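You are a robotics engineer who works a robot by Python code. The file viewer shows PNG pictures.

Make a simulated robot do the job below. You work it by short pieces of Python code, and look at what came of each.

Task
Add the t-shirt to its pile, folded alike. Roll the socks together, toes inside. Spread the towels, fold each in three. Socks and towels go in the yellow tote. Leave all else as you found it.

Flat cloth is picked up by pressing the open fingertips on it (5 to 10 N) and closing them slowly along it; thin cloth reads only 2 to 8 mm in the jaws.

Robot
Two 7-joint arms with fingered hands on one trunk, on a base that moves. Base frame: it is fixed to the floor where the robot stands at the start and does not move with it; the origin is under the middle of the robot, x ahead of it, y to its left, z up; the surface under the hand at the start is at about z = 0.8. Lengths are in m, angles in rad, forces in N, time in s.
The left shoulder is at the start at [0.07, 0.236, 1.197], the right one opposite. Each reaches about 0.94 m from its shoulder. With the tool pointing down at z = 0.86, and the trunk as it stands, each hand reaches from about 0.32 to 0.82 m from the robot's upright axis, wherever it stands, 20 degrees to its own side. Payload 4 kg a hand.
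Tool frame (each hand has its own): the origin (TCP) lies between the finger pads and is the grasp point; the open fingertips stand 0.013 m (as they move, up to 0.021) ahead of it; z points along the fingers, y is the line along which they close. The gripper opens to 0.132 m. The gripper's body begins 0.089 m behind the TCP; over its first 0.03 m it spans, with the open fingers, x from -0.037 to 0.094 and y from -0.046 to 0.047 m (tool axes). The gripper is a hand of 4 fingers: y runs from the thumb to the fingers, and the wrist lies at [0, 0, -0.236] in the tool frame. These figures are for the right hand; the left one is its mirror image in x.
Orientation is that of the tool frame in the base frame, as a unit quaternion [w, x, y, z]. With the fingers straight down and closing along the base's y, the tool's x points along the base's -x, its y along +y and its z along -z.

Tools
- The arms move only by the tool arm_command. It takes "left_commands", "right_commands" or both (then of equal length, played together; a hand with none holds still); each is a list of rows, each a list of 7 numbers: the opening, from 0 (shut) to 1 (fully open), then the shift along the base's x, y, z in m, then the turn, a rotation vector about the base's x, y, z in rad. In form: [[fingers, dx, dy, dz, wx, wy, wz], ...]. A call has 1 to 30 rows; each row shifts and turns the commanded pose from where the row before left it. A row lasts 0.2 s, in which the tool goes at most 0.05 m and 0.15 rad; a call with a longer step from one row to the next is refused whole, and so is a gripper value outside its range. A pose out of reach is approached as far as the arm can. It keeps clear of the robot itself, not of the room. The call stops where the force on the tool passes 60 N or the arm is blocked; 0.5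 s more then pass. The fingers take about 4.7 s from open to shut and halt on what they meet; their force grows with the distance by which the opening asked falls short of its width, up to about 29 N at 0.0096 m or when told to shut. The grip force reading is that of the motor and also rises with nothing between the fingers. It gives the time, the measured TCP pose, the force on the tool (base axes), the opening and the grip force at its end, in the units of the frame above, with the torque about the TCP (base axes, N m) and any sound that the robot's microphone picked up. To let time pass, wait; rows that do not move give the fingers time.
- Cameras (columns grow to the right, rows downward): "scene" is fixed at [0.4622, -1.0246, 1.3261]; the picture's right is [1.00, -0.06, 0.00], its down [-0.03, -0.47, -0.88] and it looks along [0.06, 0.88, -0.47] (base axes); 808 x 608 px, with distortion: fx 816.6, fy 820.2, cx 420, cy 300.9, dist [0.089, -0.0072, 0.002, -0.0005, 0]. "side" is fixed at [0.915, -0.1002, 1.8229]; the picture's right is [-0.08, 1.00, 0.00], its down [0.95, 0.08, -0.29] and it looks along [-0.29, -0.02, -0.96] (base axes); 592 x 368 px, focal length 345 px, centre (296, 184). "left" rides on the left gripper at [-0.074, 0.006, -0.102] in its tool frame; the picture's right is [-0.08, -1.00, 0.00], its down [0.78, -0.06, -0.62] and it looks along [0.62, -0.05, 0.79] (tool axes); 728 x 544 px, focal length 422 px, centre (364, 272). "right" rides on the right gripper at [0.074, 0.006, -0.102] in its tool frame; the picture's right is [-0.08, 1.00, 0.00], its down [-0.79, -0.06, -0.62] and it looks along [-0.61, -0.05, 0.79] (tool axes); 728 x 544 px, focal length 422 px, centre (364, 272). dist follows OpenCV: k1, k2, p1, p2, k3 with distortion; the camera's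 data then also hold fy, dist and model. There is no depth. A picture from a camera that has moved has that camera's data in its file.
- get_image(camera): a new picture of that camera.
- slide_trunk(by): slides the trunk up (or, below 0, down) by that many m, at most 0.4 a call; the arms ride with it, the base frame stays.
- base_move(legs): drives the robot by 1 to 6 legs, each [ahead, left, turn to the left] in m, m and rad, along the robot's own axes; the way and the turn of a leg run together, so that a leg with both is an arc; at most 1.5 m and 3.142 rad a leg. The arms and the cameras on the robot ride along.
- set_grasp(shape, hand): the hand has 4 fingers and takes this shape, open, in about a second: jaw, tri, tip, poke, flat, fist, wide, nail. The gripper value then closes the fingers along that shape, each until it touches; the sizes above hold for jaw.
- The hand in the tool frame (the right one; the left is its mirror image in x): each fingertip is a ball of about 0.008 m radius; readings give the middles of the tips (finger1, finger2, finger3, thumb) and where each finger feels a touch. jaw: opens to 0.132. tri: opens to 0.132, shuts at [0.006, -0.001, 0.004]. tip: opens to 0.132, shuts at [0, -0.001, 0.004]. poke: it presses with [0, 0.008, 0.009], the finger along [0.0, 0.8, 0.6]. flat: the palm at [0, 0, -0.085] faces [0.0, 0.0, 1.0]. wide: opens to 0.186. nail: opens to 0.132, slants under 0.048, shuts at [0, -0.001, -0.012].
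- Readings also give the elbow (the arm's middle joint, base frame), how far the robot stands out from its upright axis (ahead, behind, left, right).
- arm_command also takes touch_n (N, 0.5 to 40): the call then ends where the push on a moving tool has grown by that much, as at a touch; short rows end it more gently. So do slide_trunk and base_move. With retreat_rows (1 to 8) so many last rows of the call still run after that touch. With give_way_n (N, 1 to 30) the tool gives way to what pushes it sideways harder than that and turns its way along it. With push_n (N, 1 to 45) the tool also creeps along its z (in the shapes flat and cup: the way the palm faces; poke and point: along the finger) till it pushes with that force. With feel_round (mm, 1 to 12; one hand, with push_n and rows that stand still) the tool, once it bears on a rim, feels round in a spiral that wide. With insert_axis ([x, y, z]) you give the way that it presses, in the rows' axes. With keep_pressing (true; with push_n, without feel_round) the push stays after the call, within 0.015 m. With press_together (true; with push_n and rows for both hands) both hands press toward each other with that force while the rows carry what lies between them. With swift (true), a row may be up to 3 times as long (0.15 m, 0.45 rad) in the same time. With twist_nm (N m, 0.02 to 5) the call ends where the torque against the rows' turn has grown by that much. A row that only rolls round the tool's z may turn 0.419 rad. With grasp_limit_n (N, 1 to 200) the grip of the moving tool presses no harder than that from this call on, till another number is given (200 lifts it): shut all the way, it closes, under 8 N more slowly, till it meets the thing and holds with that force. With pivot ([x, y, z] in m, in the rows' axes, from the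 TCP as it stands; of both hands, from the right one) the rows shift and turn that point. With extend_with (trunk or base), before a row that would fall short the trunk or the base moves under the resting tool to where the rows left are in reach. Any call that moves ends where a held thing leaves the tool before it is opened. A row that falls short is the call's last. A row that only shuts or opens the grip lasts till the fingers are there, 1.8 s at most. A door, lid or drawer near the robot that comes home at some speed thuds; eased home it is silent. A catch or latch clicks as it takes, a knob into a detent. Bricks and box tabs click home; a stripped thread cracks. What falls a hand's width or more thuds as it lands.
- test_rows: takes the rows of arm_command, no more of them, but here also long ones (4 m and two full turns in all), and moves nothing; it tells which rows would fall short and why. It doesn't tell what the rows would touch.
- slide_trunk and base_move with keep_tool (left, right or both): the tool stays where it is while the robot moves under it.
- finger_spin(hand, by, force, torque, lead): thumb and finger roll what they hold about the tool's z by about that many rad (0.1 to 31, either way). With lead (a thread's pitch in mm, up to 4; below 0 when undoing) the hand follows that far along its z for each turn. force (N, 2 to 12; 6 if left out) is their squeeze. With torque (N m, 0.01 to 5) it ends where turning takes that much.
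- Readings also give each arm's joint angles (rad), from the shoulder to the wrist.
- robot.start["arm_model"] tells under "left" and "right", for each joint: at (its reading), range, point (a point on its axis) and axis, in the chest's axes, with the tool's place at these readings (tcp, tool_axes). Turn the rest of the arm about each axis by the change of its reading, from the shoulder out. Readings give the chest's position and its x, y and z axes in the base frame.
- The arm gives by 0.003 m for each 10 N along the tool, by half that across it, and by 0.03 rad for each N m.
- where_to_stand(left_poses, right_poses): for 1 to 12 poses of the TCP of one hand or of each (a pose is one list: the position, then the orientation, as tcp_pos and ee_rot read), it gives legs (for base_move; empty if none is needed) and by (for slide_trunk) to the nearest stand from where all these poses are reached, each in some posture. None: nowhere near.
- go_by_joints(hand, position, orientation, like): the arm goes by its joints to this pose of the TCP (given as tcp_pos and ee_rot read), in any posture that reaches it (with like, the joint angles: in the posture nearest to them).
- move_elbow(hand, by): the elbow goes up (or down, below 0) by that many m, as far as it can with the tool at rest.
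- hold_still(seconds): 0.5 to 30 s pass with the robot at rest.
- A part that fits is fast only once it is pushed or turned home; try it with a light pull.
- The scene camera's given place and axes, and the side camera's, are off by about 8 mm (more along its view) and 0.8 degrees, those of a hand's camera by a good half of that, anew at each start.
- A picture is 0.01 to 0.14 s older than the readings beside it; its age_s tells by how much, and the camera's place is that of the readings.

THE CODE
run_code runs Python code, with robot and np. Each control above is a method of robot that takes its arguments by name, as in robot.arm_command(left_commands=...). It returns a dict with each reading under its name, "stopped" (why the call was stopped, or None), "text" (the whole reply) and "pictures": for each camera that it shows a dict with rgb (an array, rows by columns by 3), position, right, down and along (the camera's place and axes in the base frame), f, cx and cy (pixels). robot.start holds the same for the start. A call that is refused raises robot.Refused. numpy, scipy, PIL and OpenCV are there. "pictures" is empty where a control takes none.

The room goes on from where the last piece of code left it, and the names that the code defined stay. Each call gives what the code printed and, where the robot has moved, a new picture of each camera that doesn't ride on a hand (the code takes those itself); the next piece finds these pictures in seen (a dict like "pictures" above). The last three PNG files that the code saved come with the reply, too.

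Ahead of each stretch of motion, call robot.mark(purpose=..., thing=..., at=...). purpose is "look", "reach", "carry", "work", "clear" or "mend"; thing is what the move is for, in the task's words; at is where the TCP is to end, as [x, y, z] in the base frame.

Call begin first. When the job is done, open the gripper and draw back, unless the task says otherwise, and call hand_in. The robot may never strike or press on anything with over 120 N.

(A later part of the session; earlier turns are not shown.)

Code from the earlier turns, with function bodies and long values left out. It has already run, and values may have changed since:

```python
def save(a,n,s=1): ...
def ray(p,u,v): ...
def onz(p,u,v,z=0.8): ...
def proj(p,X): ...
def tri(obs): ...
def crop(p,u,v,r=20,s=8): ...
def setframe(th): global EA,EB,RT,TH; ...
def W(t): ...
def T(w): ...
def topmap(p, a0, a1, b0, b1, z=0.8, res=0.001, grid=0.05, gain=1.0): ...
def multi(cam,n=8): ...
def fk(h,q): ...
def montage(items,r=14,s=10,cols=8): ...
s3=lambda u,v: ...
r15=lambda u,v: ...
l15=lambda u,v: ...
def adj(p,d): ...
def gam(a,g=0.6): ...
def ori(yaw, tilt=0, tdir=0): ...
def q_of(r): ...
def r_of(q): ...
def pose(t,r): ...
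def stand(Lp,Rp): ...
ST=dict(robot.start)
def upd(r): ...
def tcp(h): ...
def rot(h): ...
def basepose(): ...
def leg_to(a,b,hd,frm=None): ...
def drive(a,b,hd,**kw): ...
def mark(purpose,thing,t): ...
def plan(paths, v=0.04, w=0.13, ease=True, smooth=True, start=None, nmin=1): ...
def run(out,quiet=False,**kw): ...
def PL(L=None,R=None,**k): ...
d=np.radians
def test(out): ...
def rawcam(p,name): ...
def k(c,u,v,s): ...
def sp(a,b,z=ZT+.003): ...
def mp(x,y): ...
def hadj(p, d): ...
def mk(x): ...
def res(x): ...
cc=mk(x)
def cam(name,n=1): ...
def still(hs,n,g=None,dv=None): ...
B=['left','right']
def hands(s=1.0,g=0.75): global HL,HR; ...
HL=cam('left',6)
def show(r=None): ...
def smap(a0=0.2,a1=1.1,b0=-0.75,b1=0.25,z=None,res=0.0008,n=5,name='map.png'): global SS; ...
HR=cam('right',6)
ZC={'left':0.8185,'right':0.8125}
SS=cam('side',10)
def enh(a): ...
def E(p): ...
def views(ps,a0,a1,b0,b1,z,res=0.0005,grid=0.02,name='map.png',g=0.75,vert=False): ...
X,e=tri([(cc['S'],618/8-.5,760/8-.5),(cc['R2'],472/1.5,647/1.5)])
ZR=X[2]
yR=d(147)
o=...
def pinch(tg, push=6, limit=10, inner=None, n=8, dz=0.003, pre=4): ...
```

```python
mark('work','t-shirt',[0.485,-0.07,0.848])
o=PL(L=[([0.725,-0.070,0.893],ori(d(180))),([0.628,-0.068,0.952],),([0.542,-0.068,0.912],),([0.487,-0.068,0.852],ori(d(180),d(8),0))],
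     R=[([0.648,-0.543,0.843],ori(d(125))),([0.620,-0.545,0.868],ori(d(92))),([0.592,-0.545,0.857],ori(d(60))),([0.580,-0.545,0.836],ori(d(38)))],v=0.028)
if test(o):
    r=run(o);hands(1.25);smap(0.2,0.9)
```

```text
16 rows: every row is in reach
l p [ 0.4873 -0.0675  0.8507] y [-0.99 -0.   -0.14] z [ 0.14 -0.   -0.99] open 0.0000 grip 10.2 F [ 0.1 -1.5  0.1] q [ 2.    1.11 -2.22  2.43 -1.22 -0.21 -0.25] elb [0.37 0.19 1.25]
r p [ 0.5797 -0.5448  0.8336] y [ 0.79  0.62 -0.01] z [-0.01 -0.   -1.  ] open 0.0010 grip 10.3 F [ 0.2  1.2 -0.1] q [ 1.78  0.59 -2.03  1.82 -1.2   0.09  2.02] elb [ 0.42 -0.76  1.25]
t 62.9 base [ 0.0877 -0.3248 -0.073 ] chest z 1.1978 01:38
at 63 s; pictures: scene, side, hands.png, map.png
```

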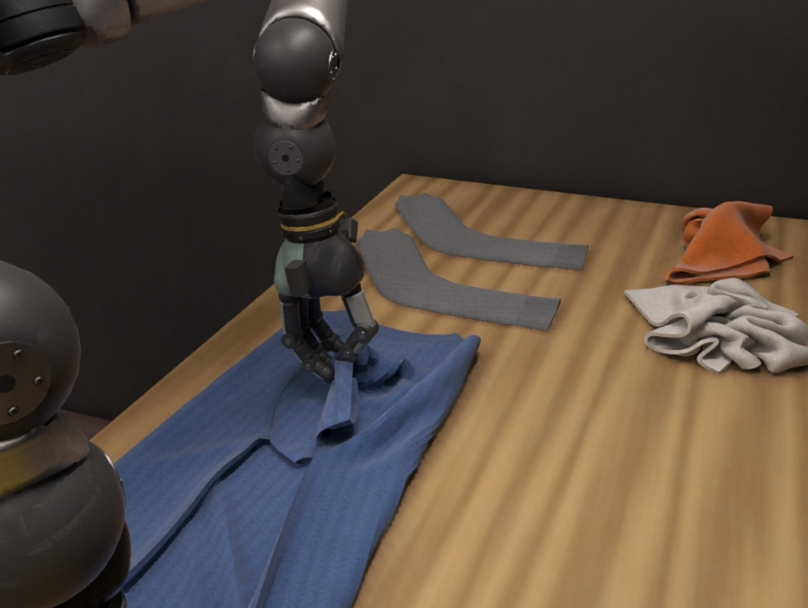

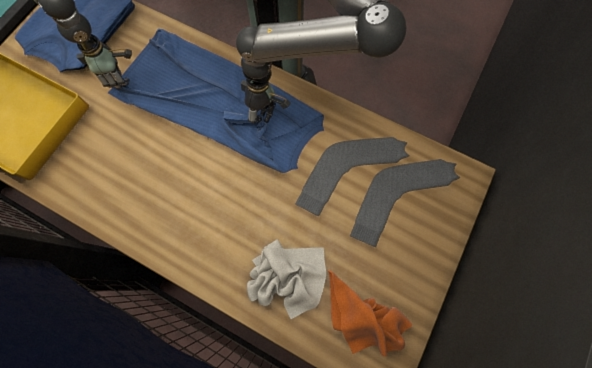

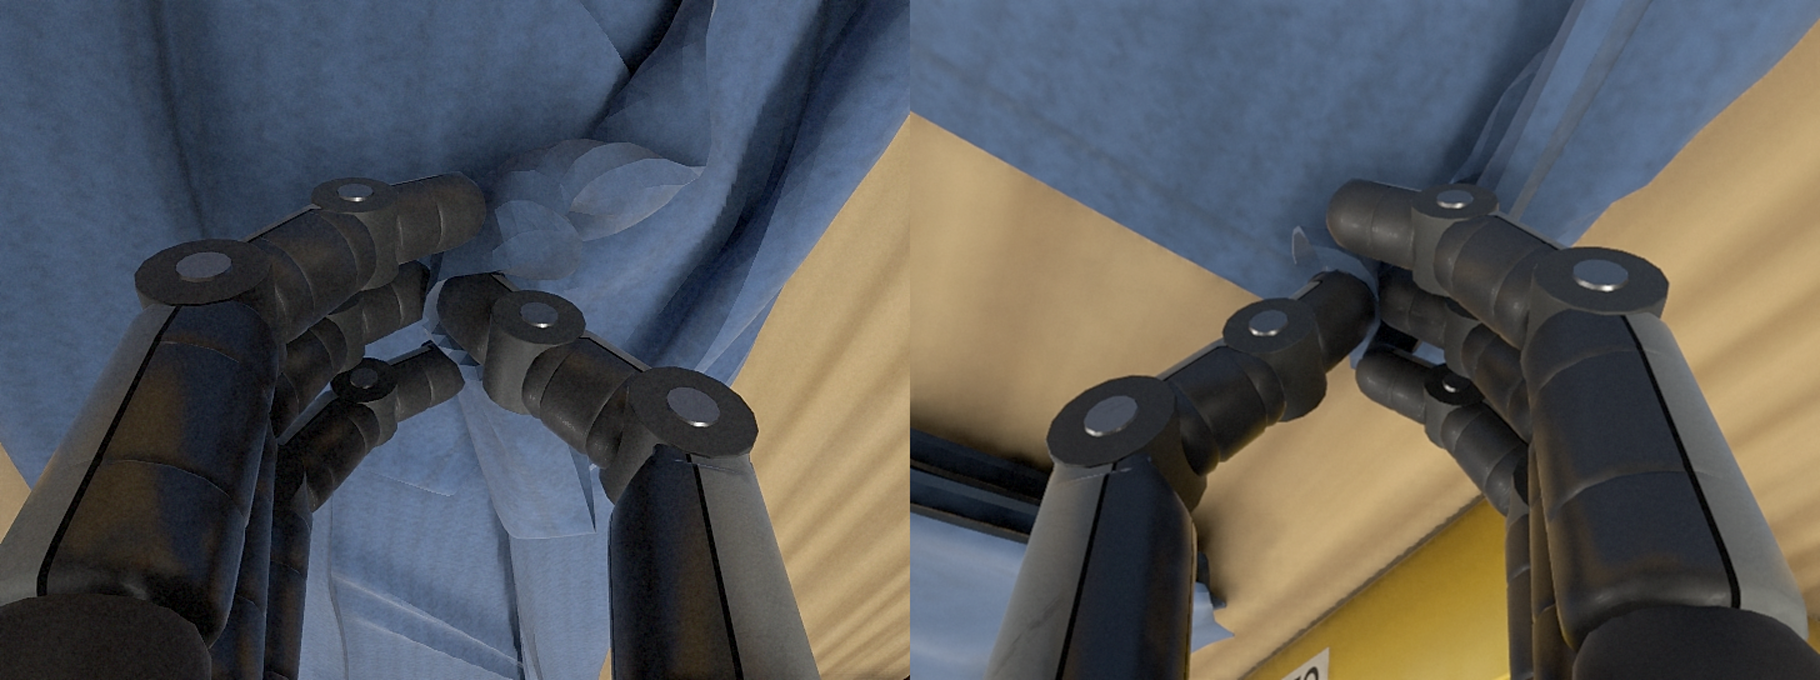

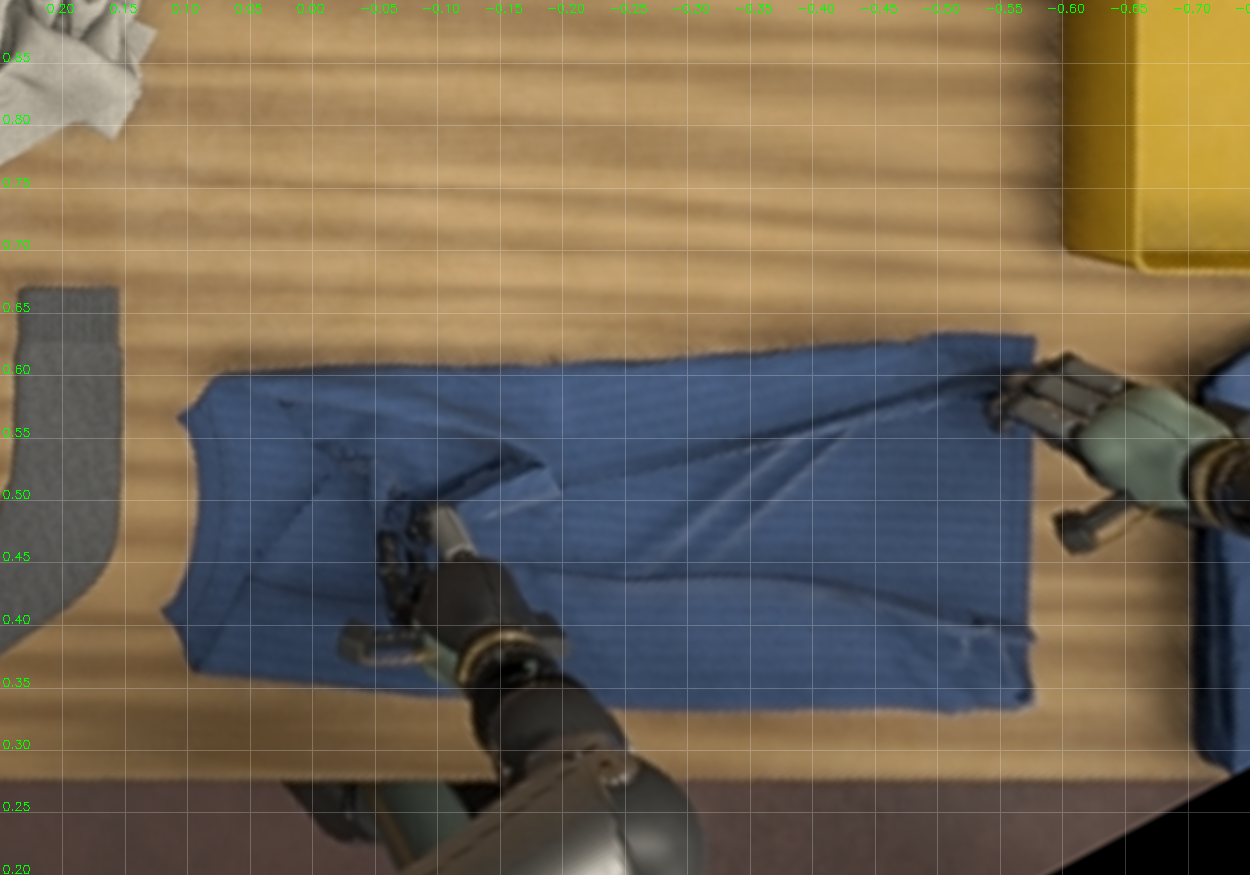

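```python
print(ST['left_fingertips'],ST['right_fingertips'])
C2=cam('scene',8);SS=cam('side',10)
save(gam(enh(C2['rgb'][270:608,80:520].copy()),0.8),'c.png',3)
views([E(SS)],0.3,0.68,-0.62,0.16,0.805,grid=0.05)
```

```text
[[-0.0231, 0.0018, 0.0031], [0.0, 0.0113, 0.0067], [0.0224, 0.0017, 0.0023], [0.0003, -0.0052, 0.0023]] [[0.0226, 0.0036, 0.0026], [0.0, 0.0119, 0.0055], [-0.0224, 0.0056, 0.0039], [0.0008, -0.0057, 0.0012]]
at 63 s; pictures: c.png, map.png
```

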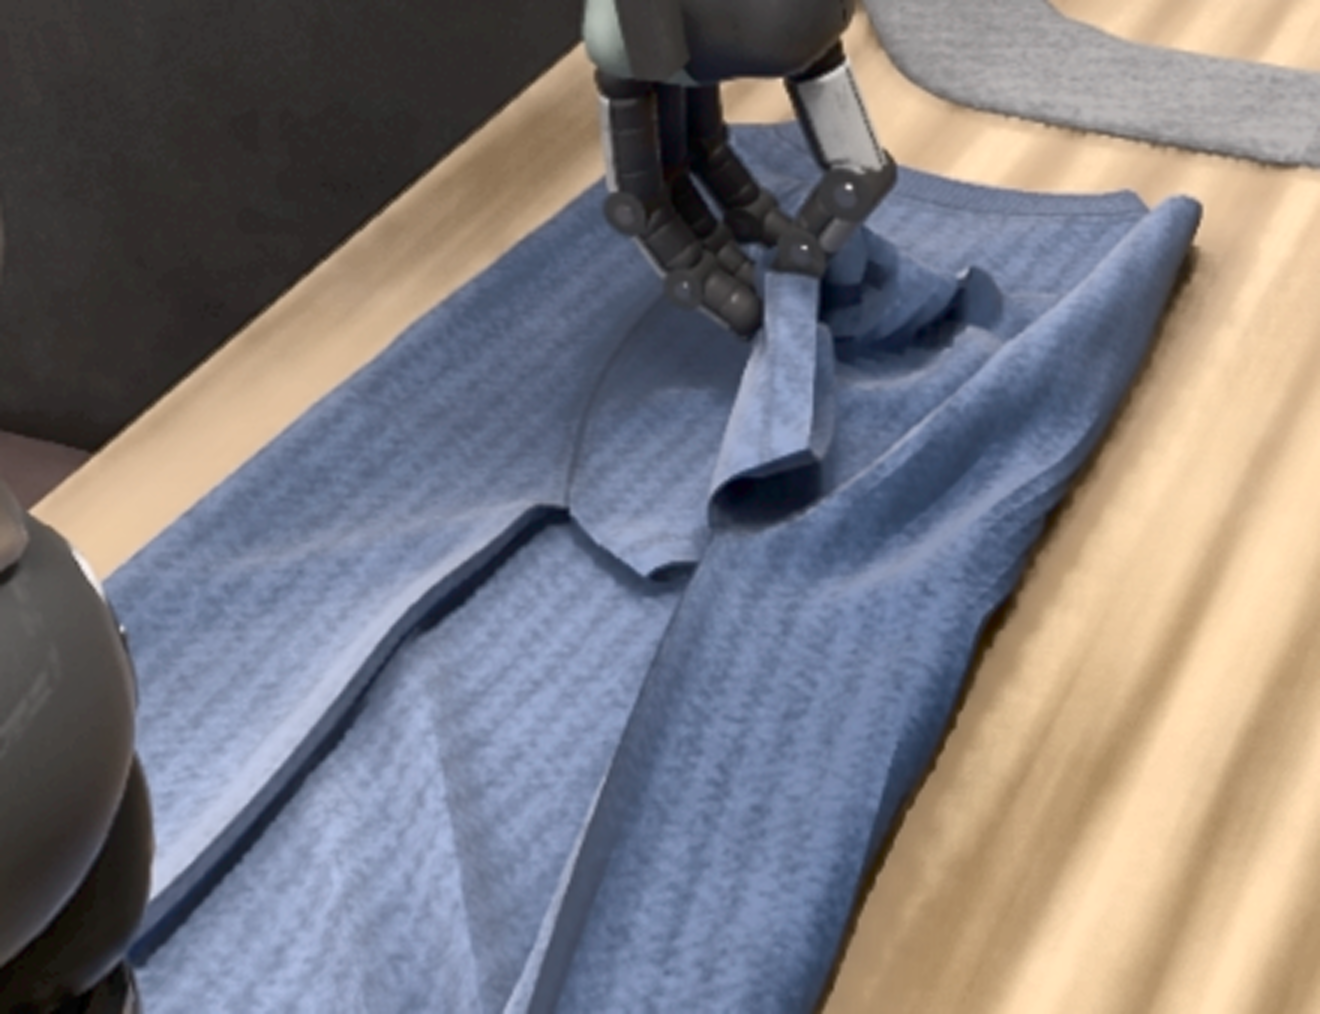

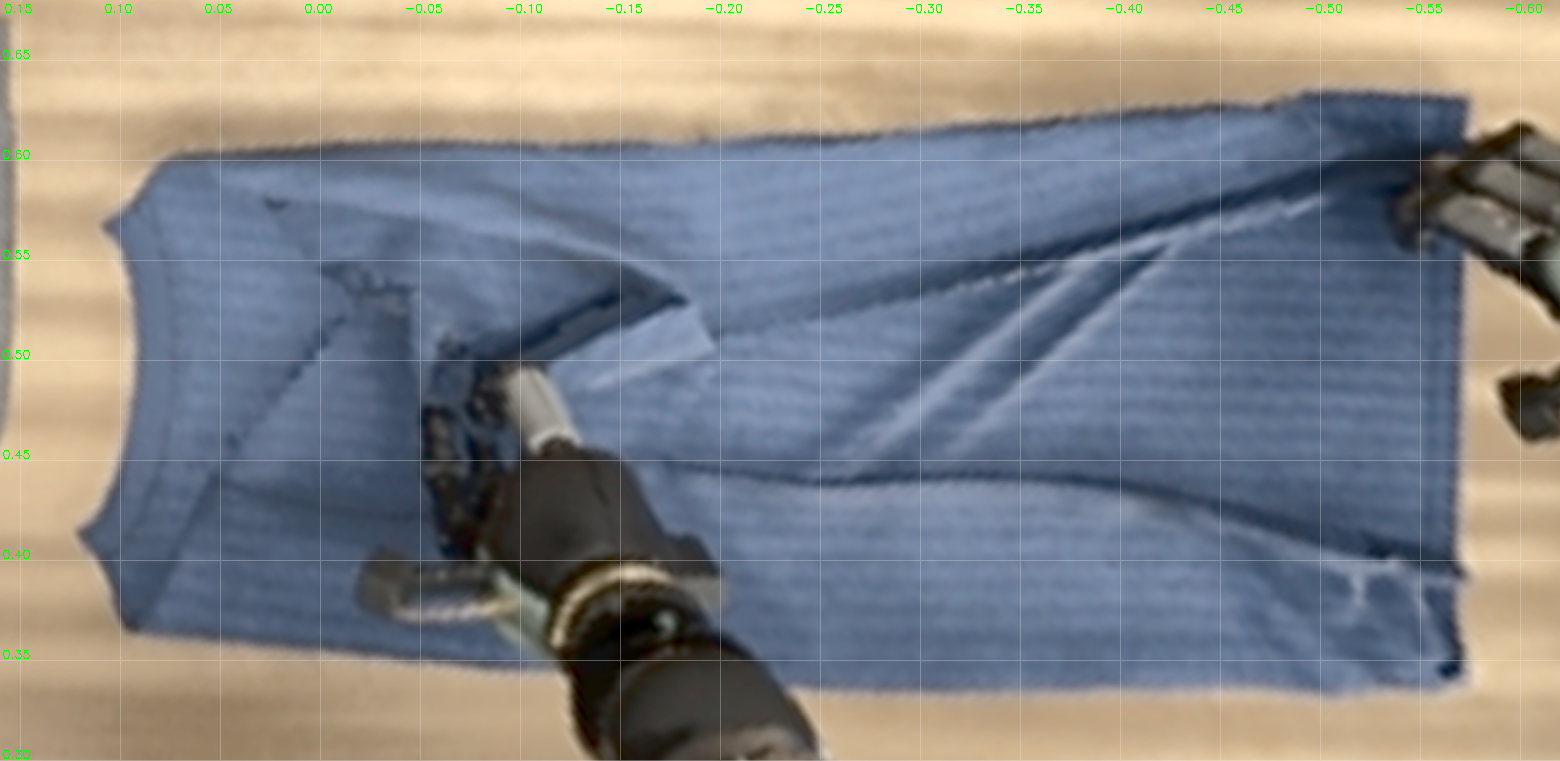

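```python
mark('work','t-shirt',[0.538,-0.543,0.83])
run(PL(L=[([0.478,-0.066,0.846],ori(d(180)))],R=[([0.538,-0.543,0.829],ori(d(35)))],v=0.012))
SS=cam('side',5);views([E(SS)],0.3,0.68,-0.62,0.16,0.805,grid=0.05);hands(1.25)
```

```text
l p [ 0.478  -0.0665  0.8457] y [-1. -0. -0.] z [ 0.  0. -1.] open 0.0000 grip 9.8 F [ 0.1 -1.2  0.2] q [ 1.98  1.07 -2.22  2.35 -1.24 -0.06 -0.28] elb [0.38 0.18 1.26]
r p [ 0.5383 -0.5426  0.8294] y [0.82 0.57 0.01] z [ 0.01  0.   -1.  ] open 0.0010 grip 10.4 F [0.3 0.8 0.1] q [ 1.77  0.66 -2.01  1.99 -1.21  0.01  2.17] elb [ 0.41 -0.78  1.24]
t 64.4 base [ 0.0877 -0.3248 -0.073 ] chest z 1.1978 01:41
at 65 s; pictures: scene, side, map.png, hands.png
```

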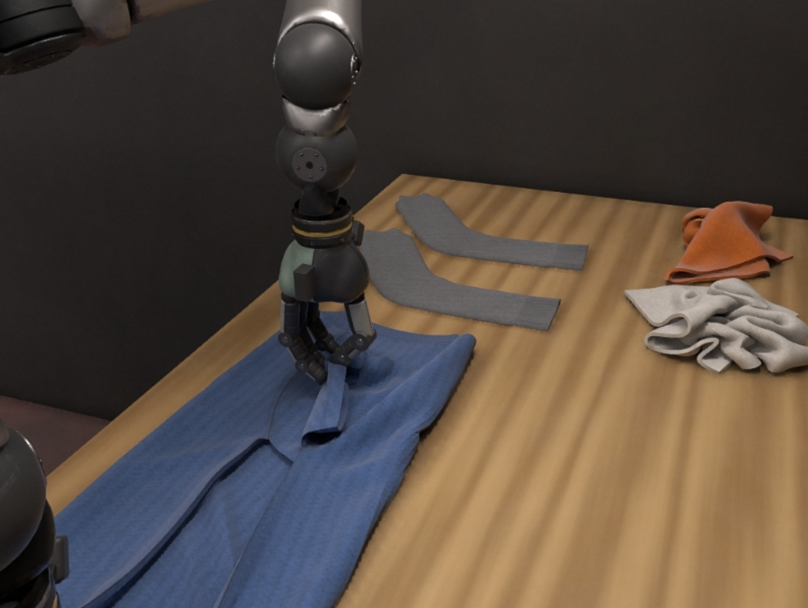

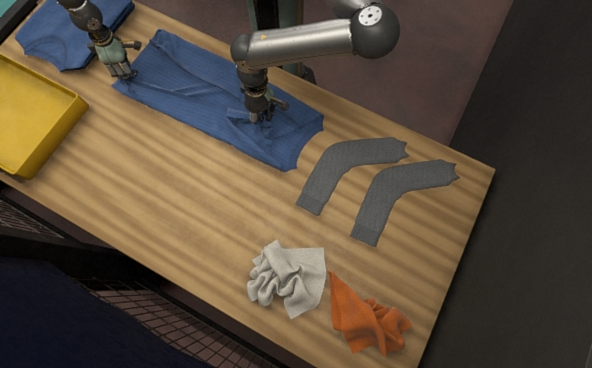

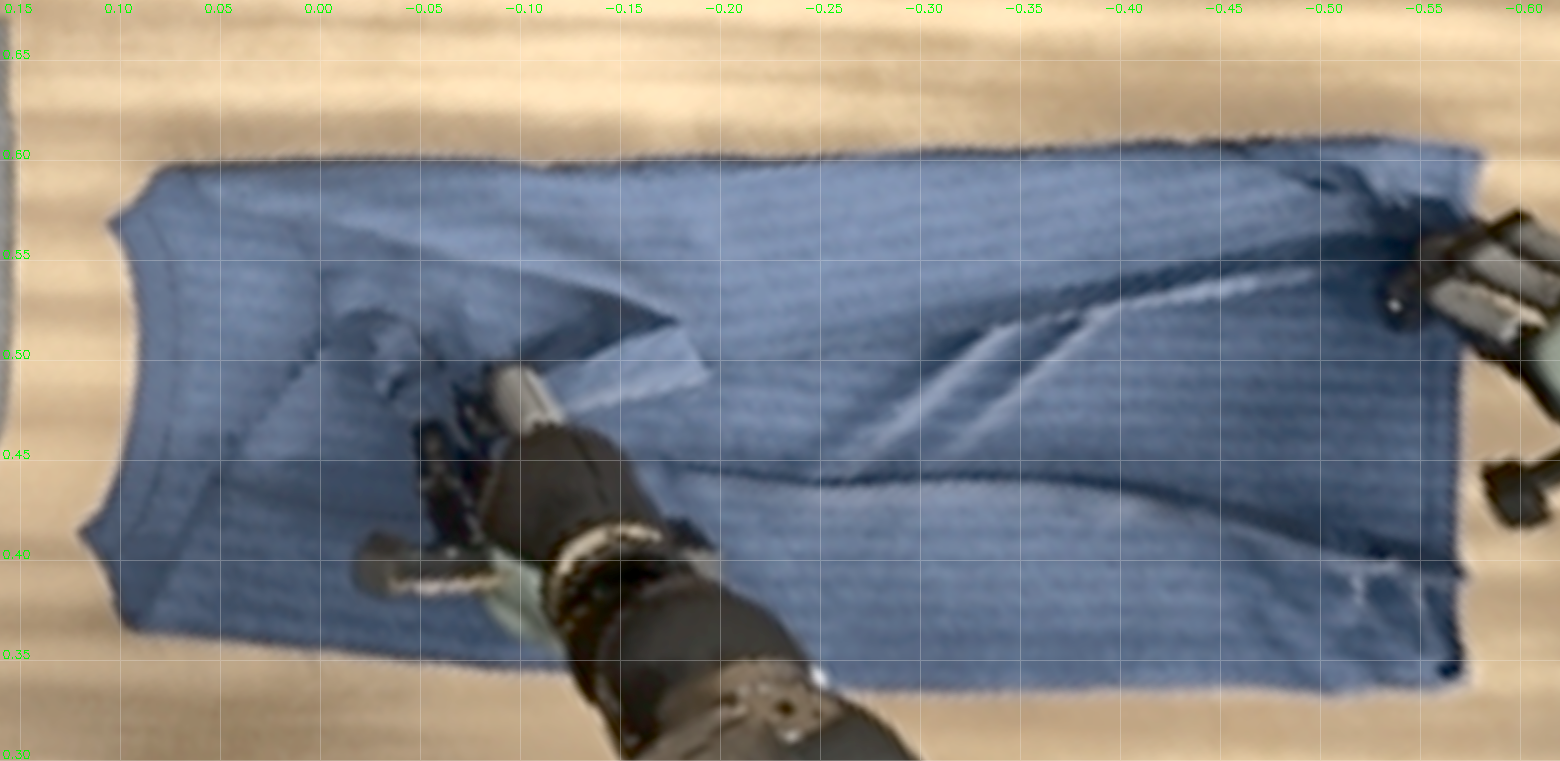

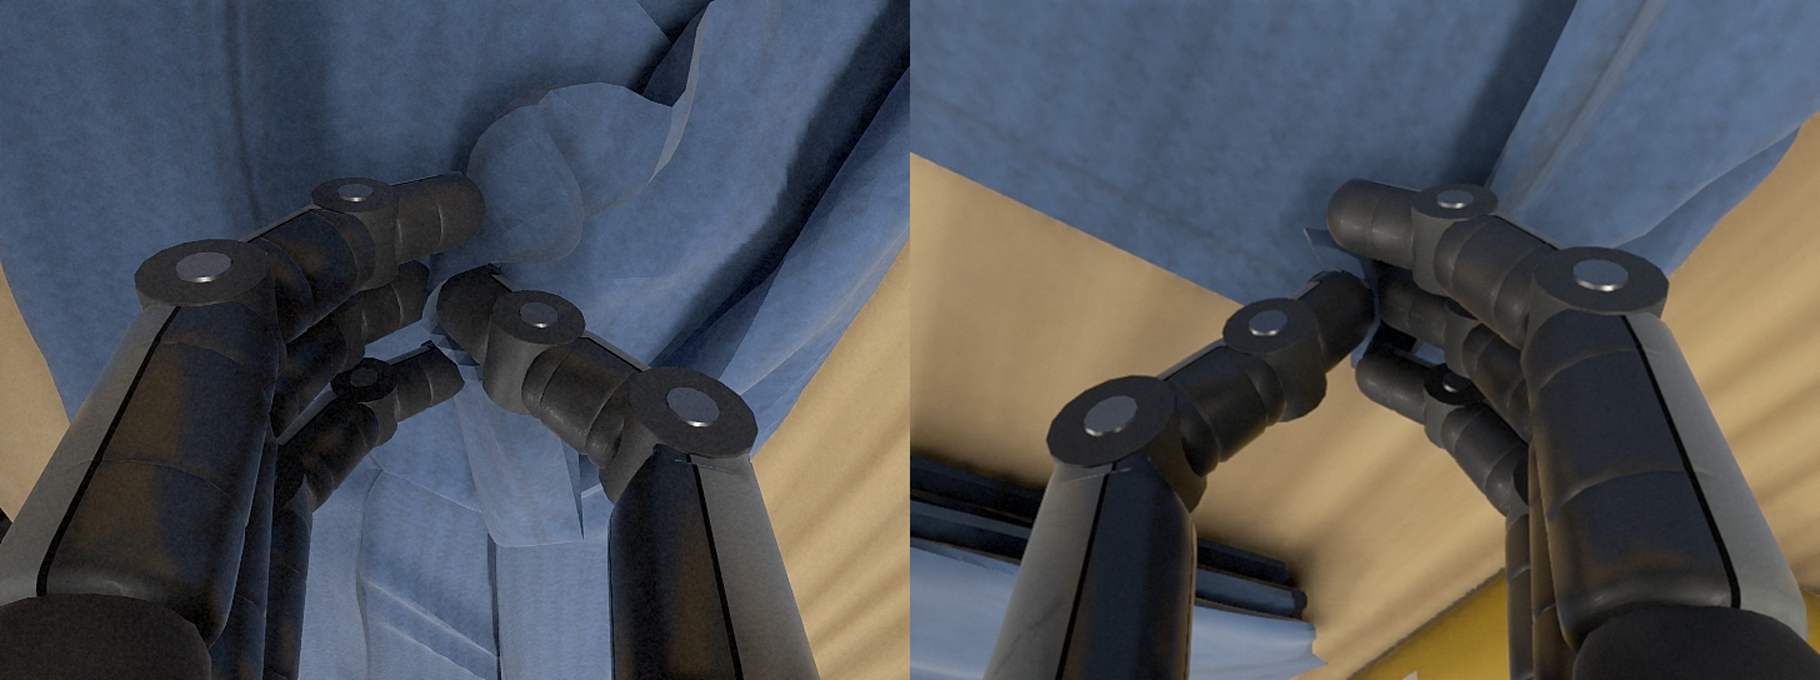

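```python
mark('clear','t-shirt',[0.56,0.02,0.88])
run(still(B,4,g=0.026),quiet=True)
o1=ori(d(180),d(20),0)
o=PL(L=[([0.482,-0.062,0.878],ori(d(180),d(6),0),0.06),([0.555,0.02,0.885],o1,0.06)],R=[([0.533,-0.545,0.86],ori(d(35)),0.05),([0.50,-0.52,0.90],ori(d(45)),0.05)],v=0.03)
if test(o):
    run(o);hands(1.25)
    C2=cam('scene',5);SS=cam('side',5)
    save(gam(enh(C2['rgb'][270:608,80:520].copy()),0.8),'c.png',3)
    views([E(SS)],0.3,0.68,-0.62,0.16,0.805,grid=0.05)
```

```text
7 rows: every row is in reach
l p [0.5553 0.0207 0.8848] y [-0.94  0.   -0.34] z [ 0.34 -0.   -0.94] open 0.0590 grip 0.0 F [-0.4 -0.8  0.7] q [ 2.08  1.44 -2.17  2.31 -1.24 -0.3  -0.68] elb [0.27 0.24 1.22]
r p [ 0.4999 -0.5207  0.9007] y [ 0.71  0.71 -0.  ] z [-0. -0. -1.] open 0.0499 grip 0.1 F [ 0.3 -0.2 -0.1] q [ 1.95  0.65 -1.99  2.18 -1.26  0.14  2.19] elb [ 0.4  -0.77  1.3 ]
t 68.8 base [ 0.0877 -0.3248 -0.073 ] chest z 1.199 01:43
at 69 s; pictures: scene, side, hands.png, c.png, map.png
```

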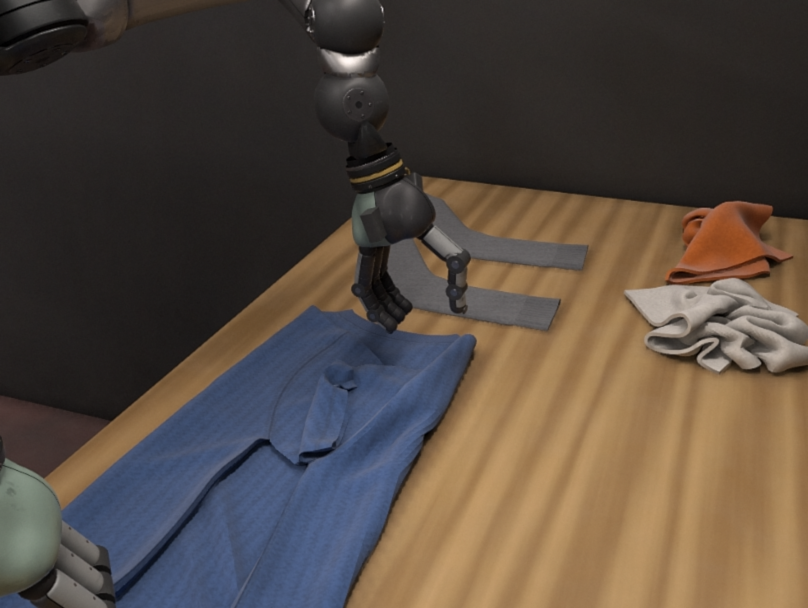

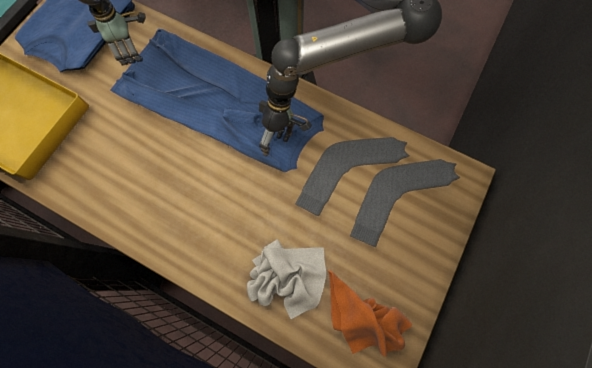

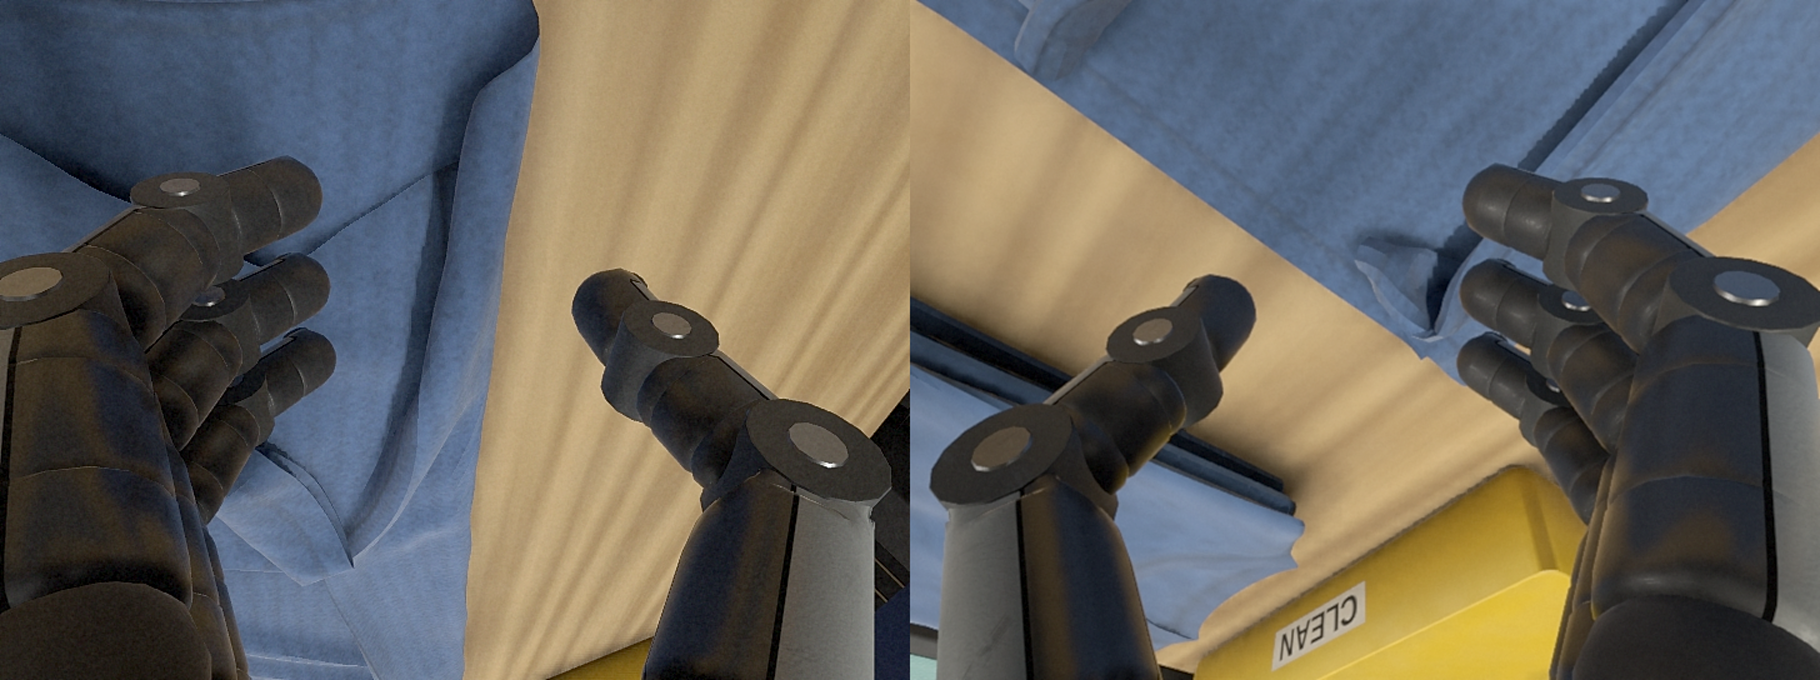

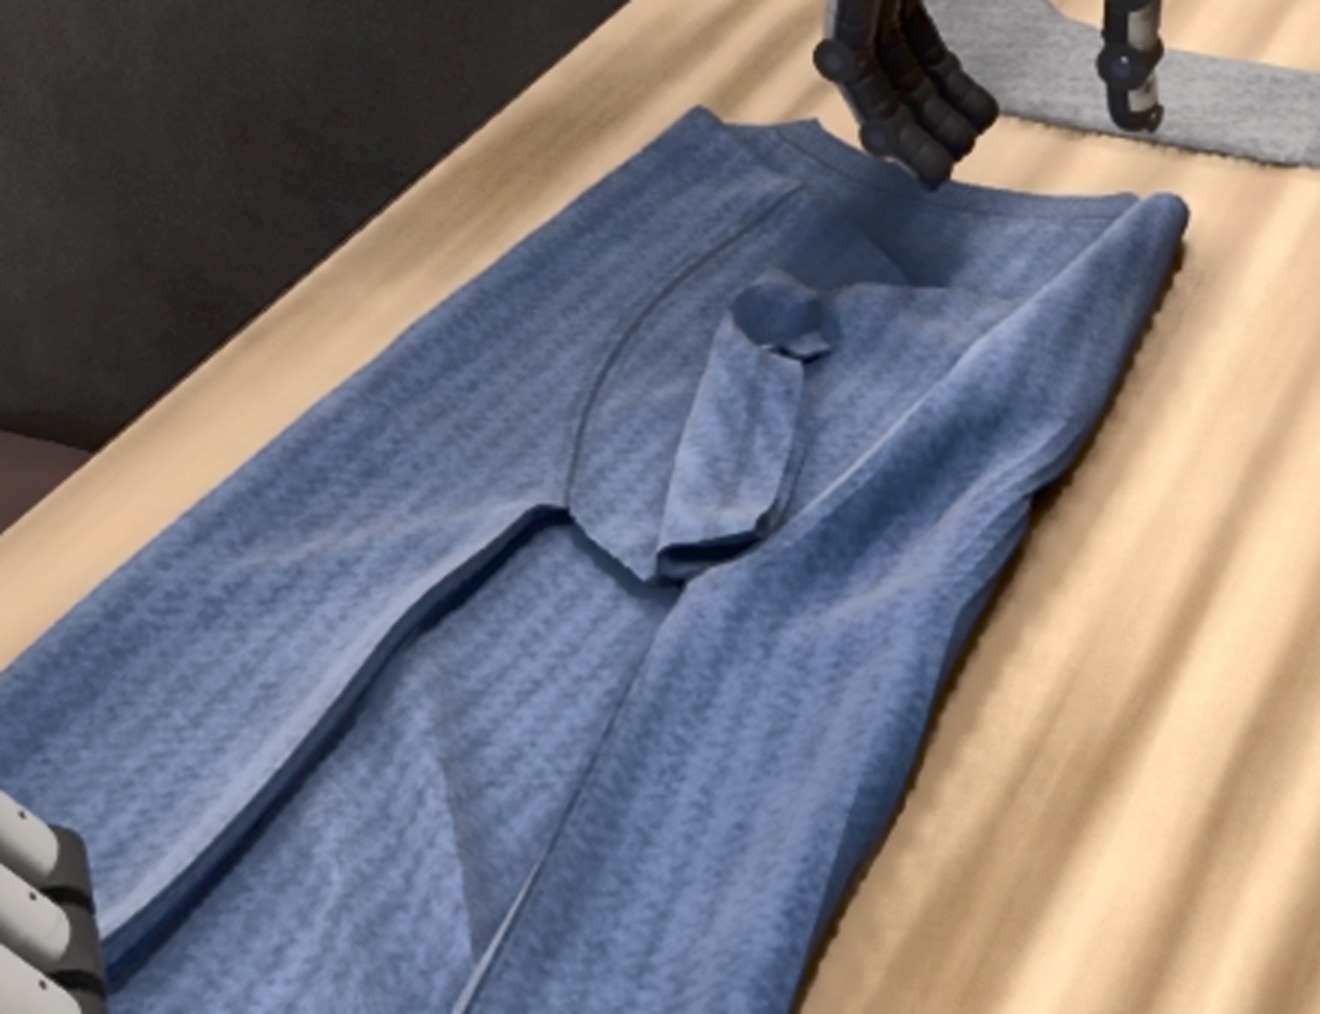

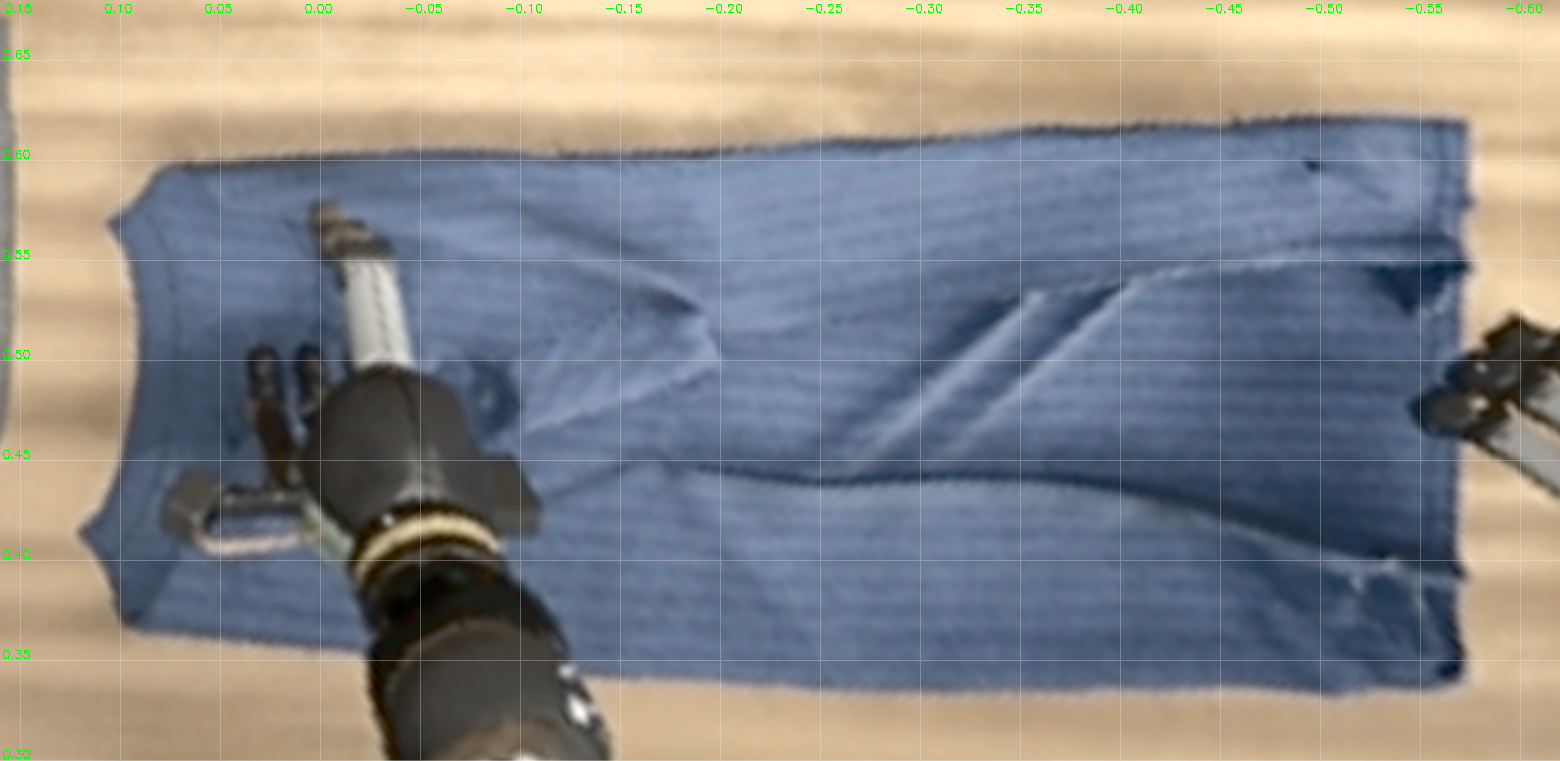

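```python
mark('mend','t-shirt',[0.645,0.012,0.837])
r=run(PL(L=[([0.566,0.014,0.848],o1),([0.582,0.012,0.837],o1),([0.643,0.012,0.837],o1)],v=0.014))
hands(1.25)
C2=cam('scene',5);SS=cam('side',5)
save(gam(enh(C2['rgb'][270:608,120:600].copy()),0.8),'c.png',3)
views([E(SS)],0.3,0.68,-0.62,0.16,0.805,grid=0.05)
```

```text
l p [0.6428 0.0112 0.8367] y [-0.94  0.   -0.34] z [ 0.34 -0.   -0.94] open 0.0593 grip 0.0 F [-0.5 -0.6  0.6] q [ 1.82  1.21 -2.09  1.99 -1.03 -0.29 -0.78] elb [0.35 0.21 1.22]
r p [ 0.4999 -0.5206  0.9008] y [ 0.71  0.71 -0.  ] z [-0. -0. -1.] open 0.0499 grip 0.0 F [ 0.4 -0.2 -0.4] q [ 1.95  0.65 -1.98  2.18 -1.26  0.15  2.19] elb [ 0.4  -0.77  1.3 ]
t 71.4 base [ 0.0877 -0.3248 -0.073 ] chest z 1.1987 01:43
at 71 s; pictures: scene, side, hands.png, c.png, map.png
```

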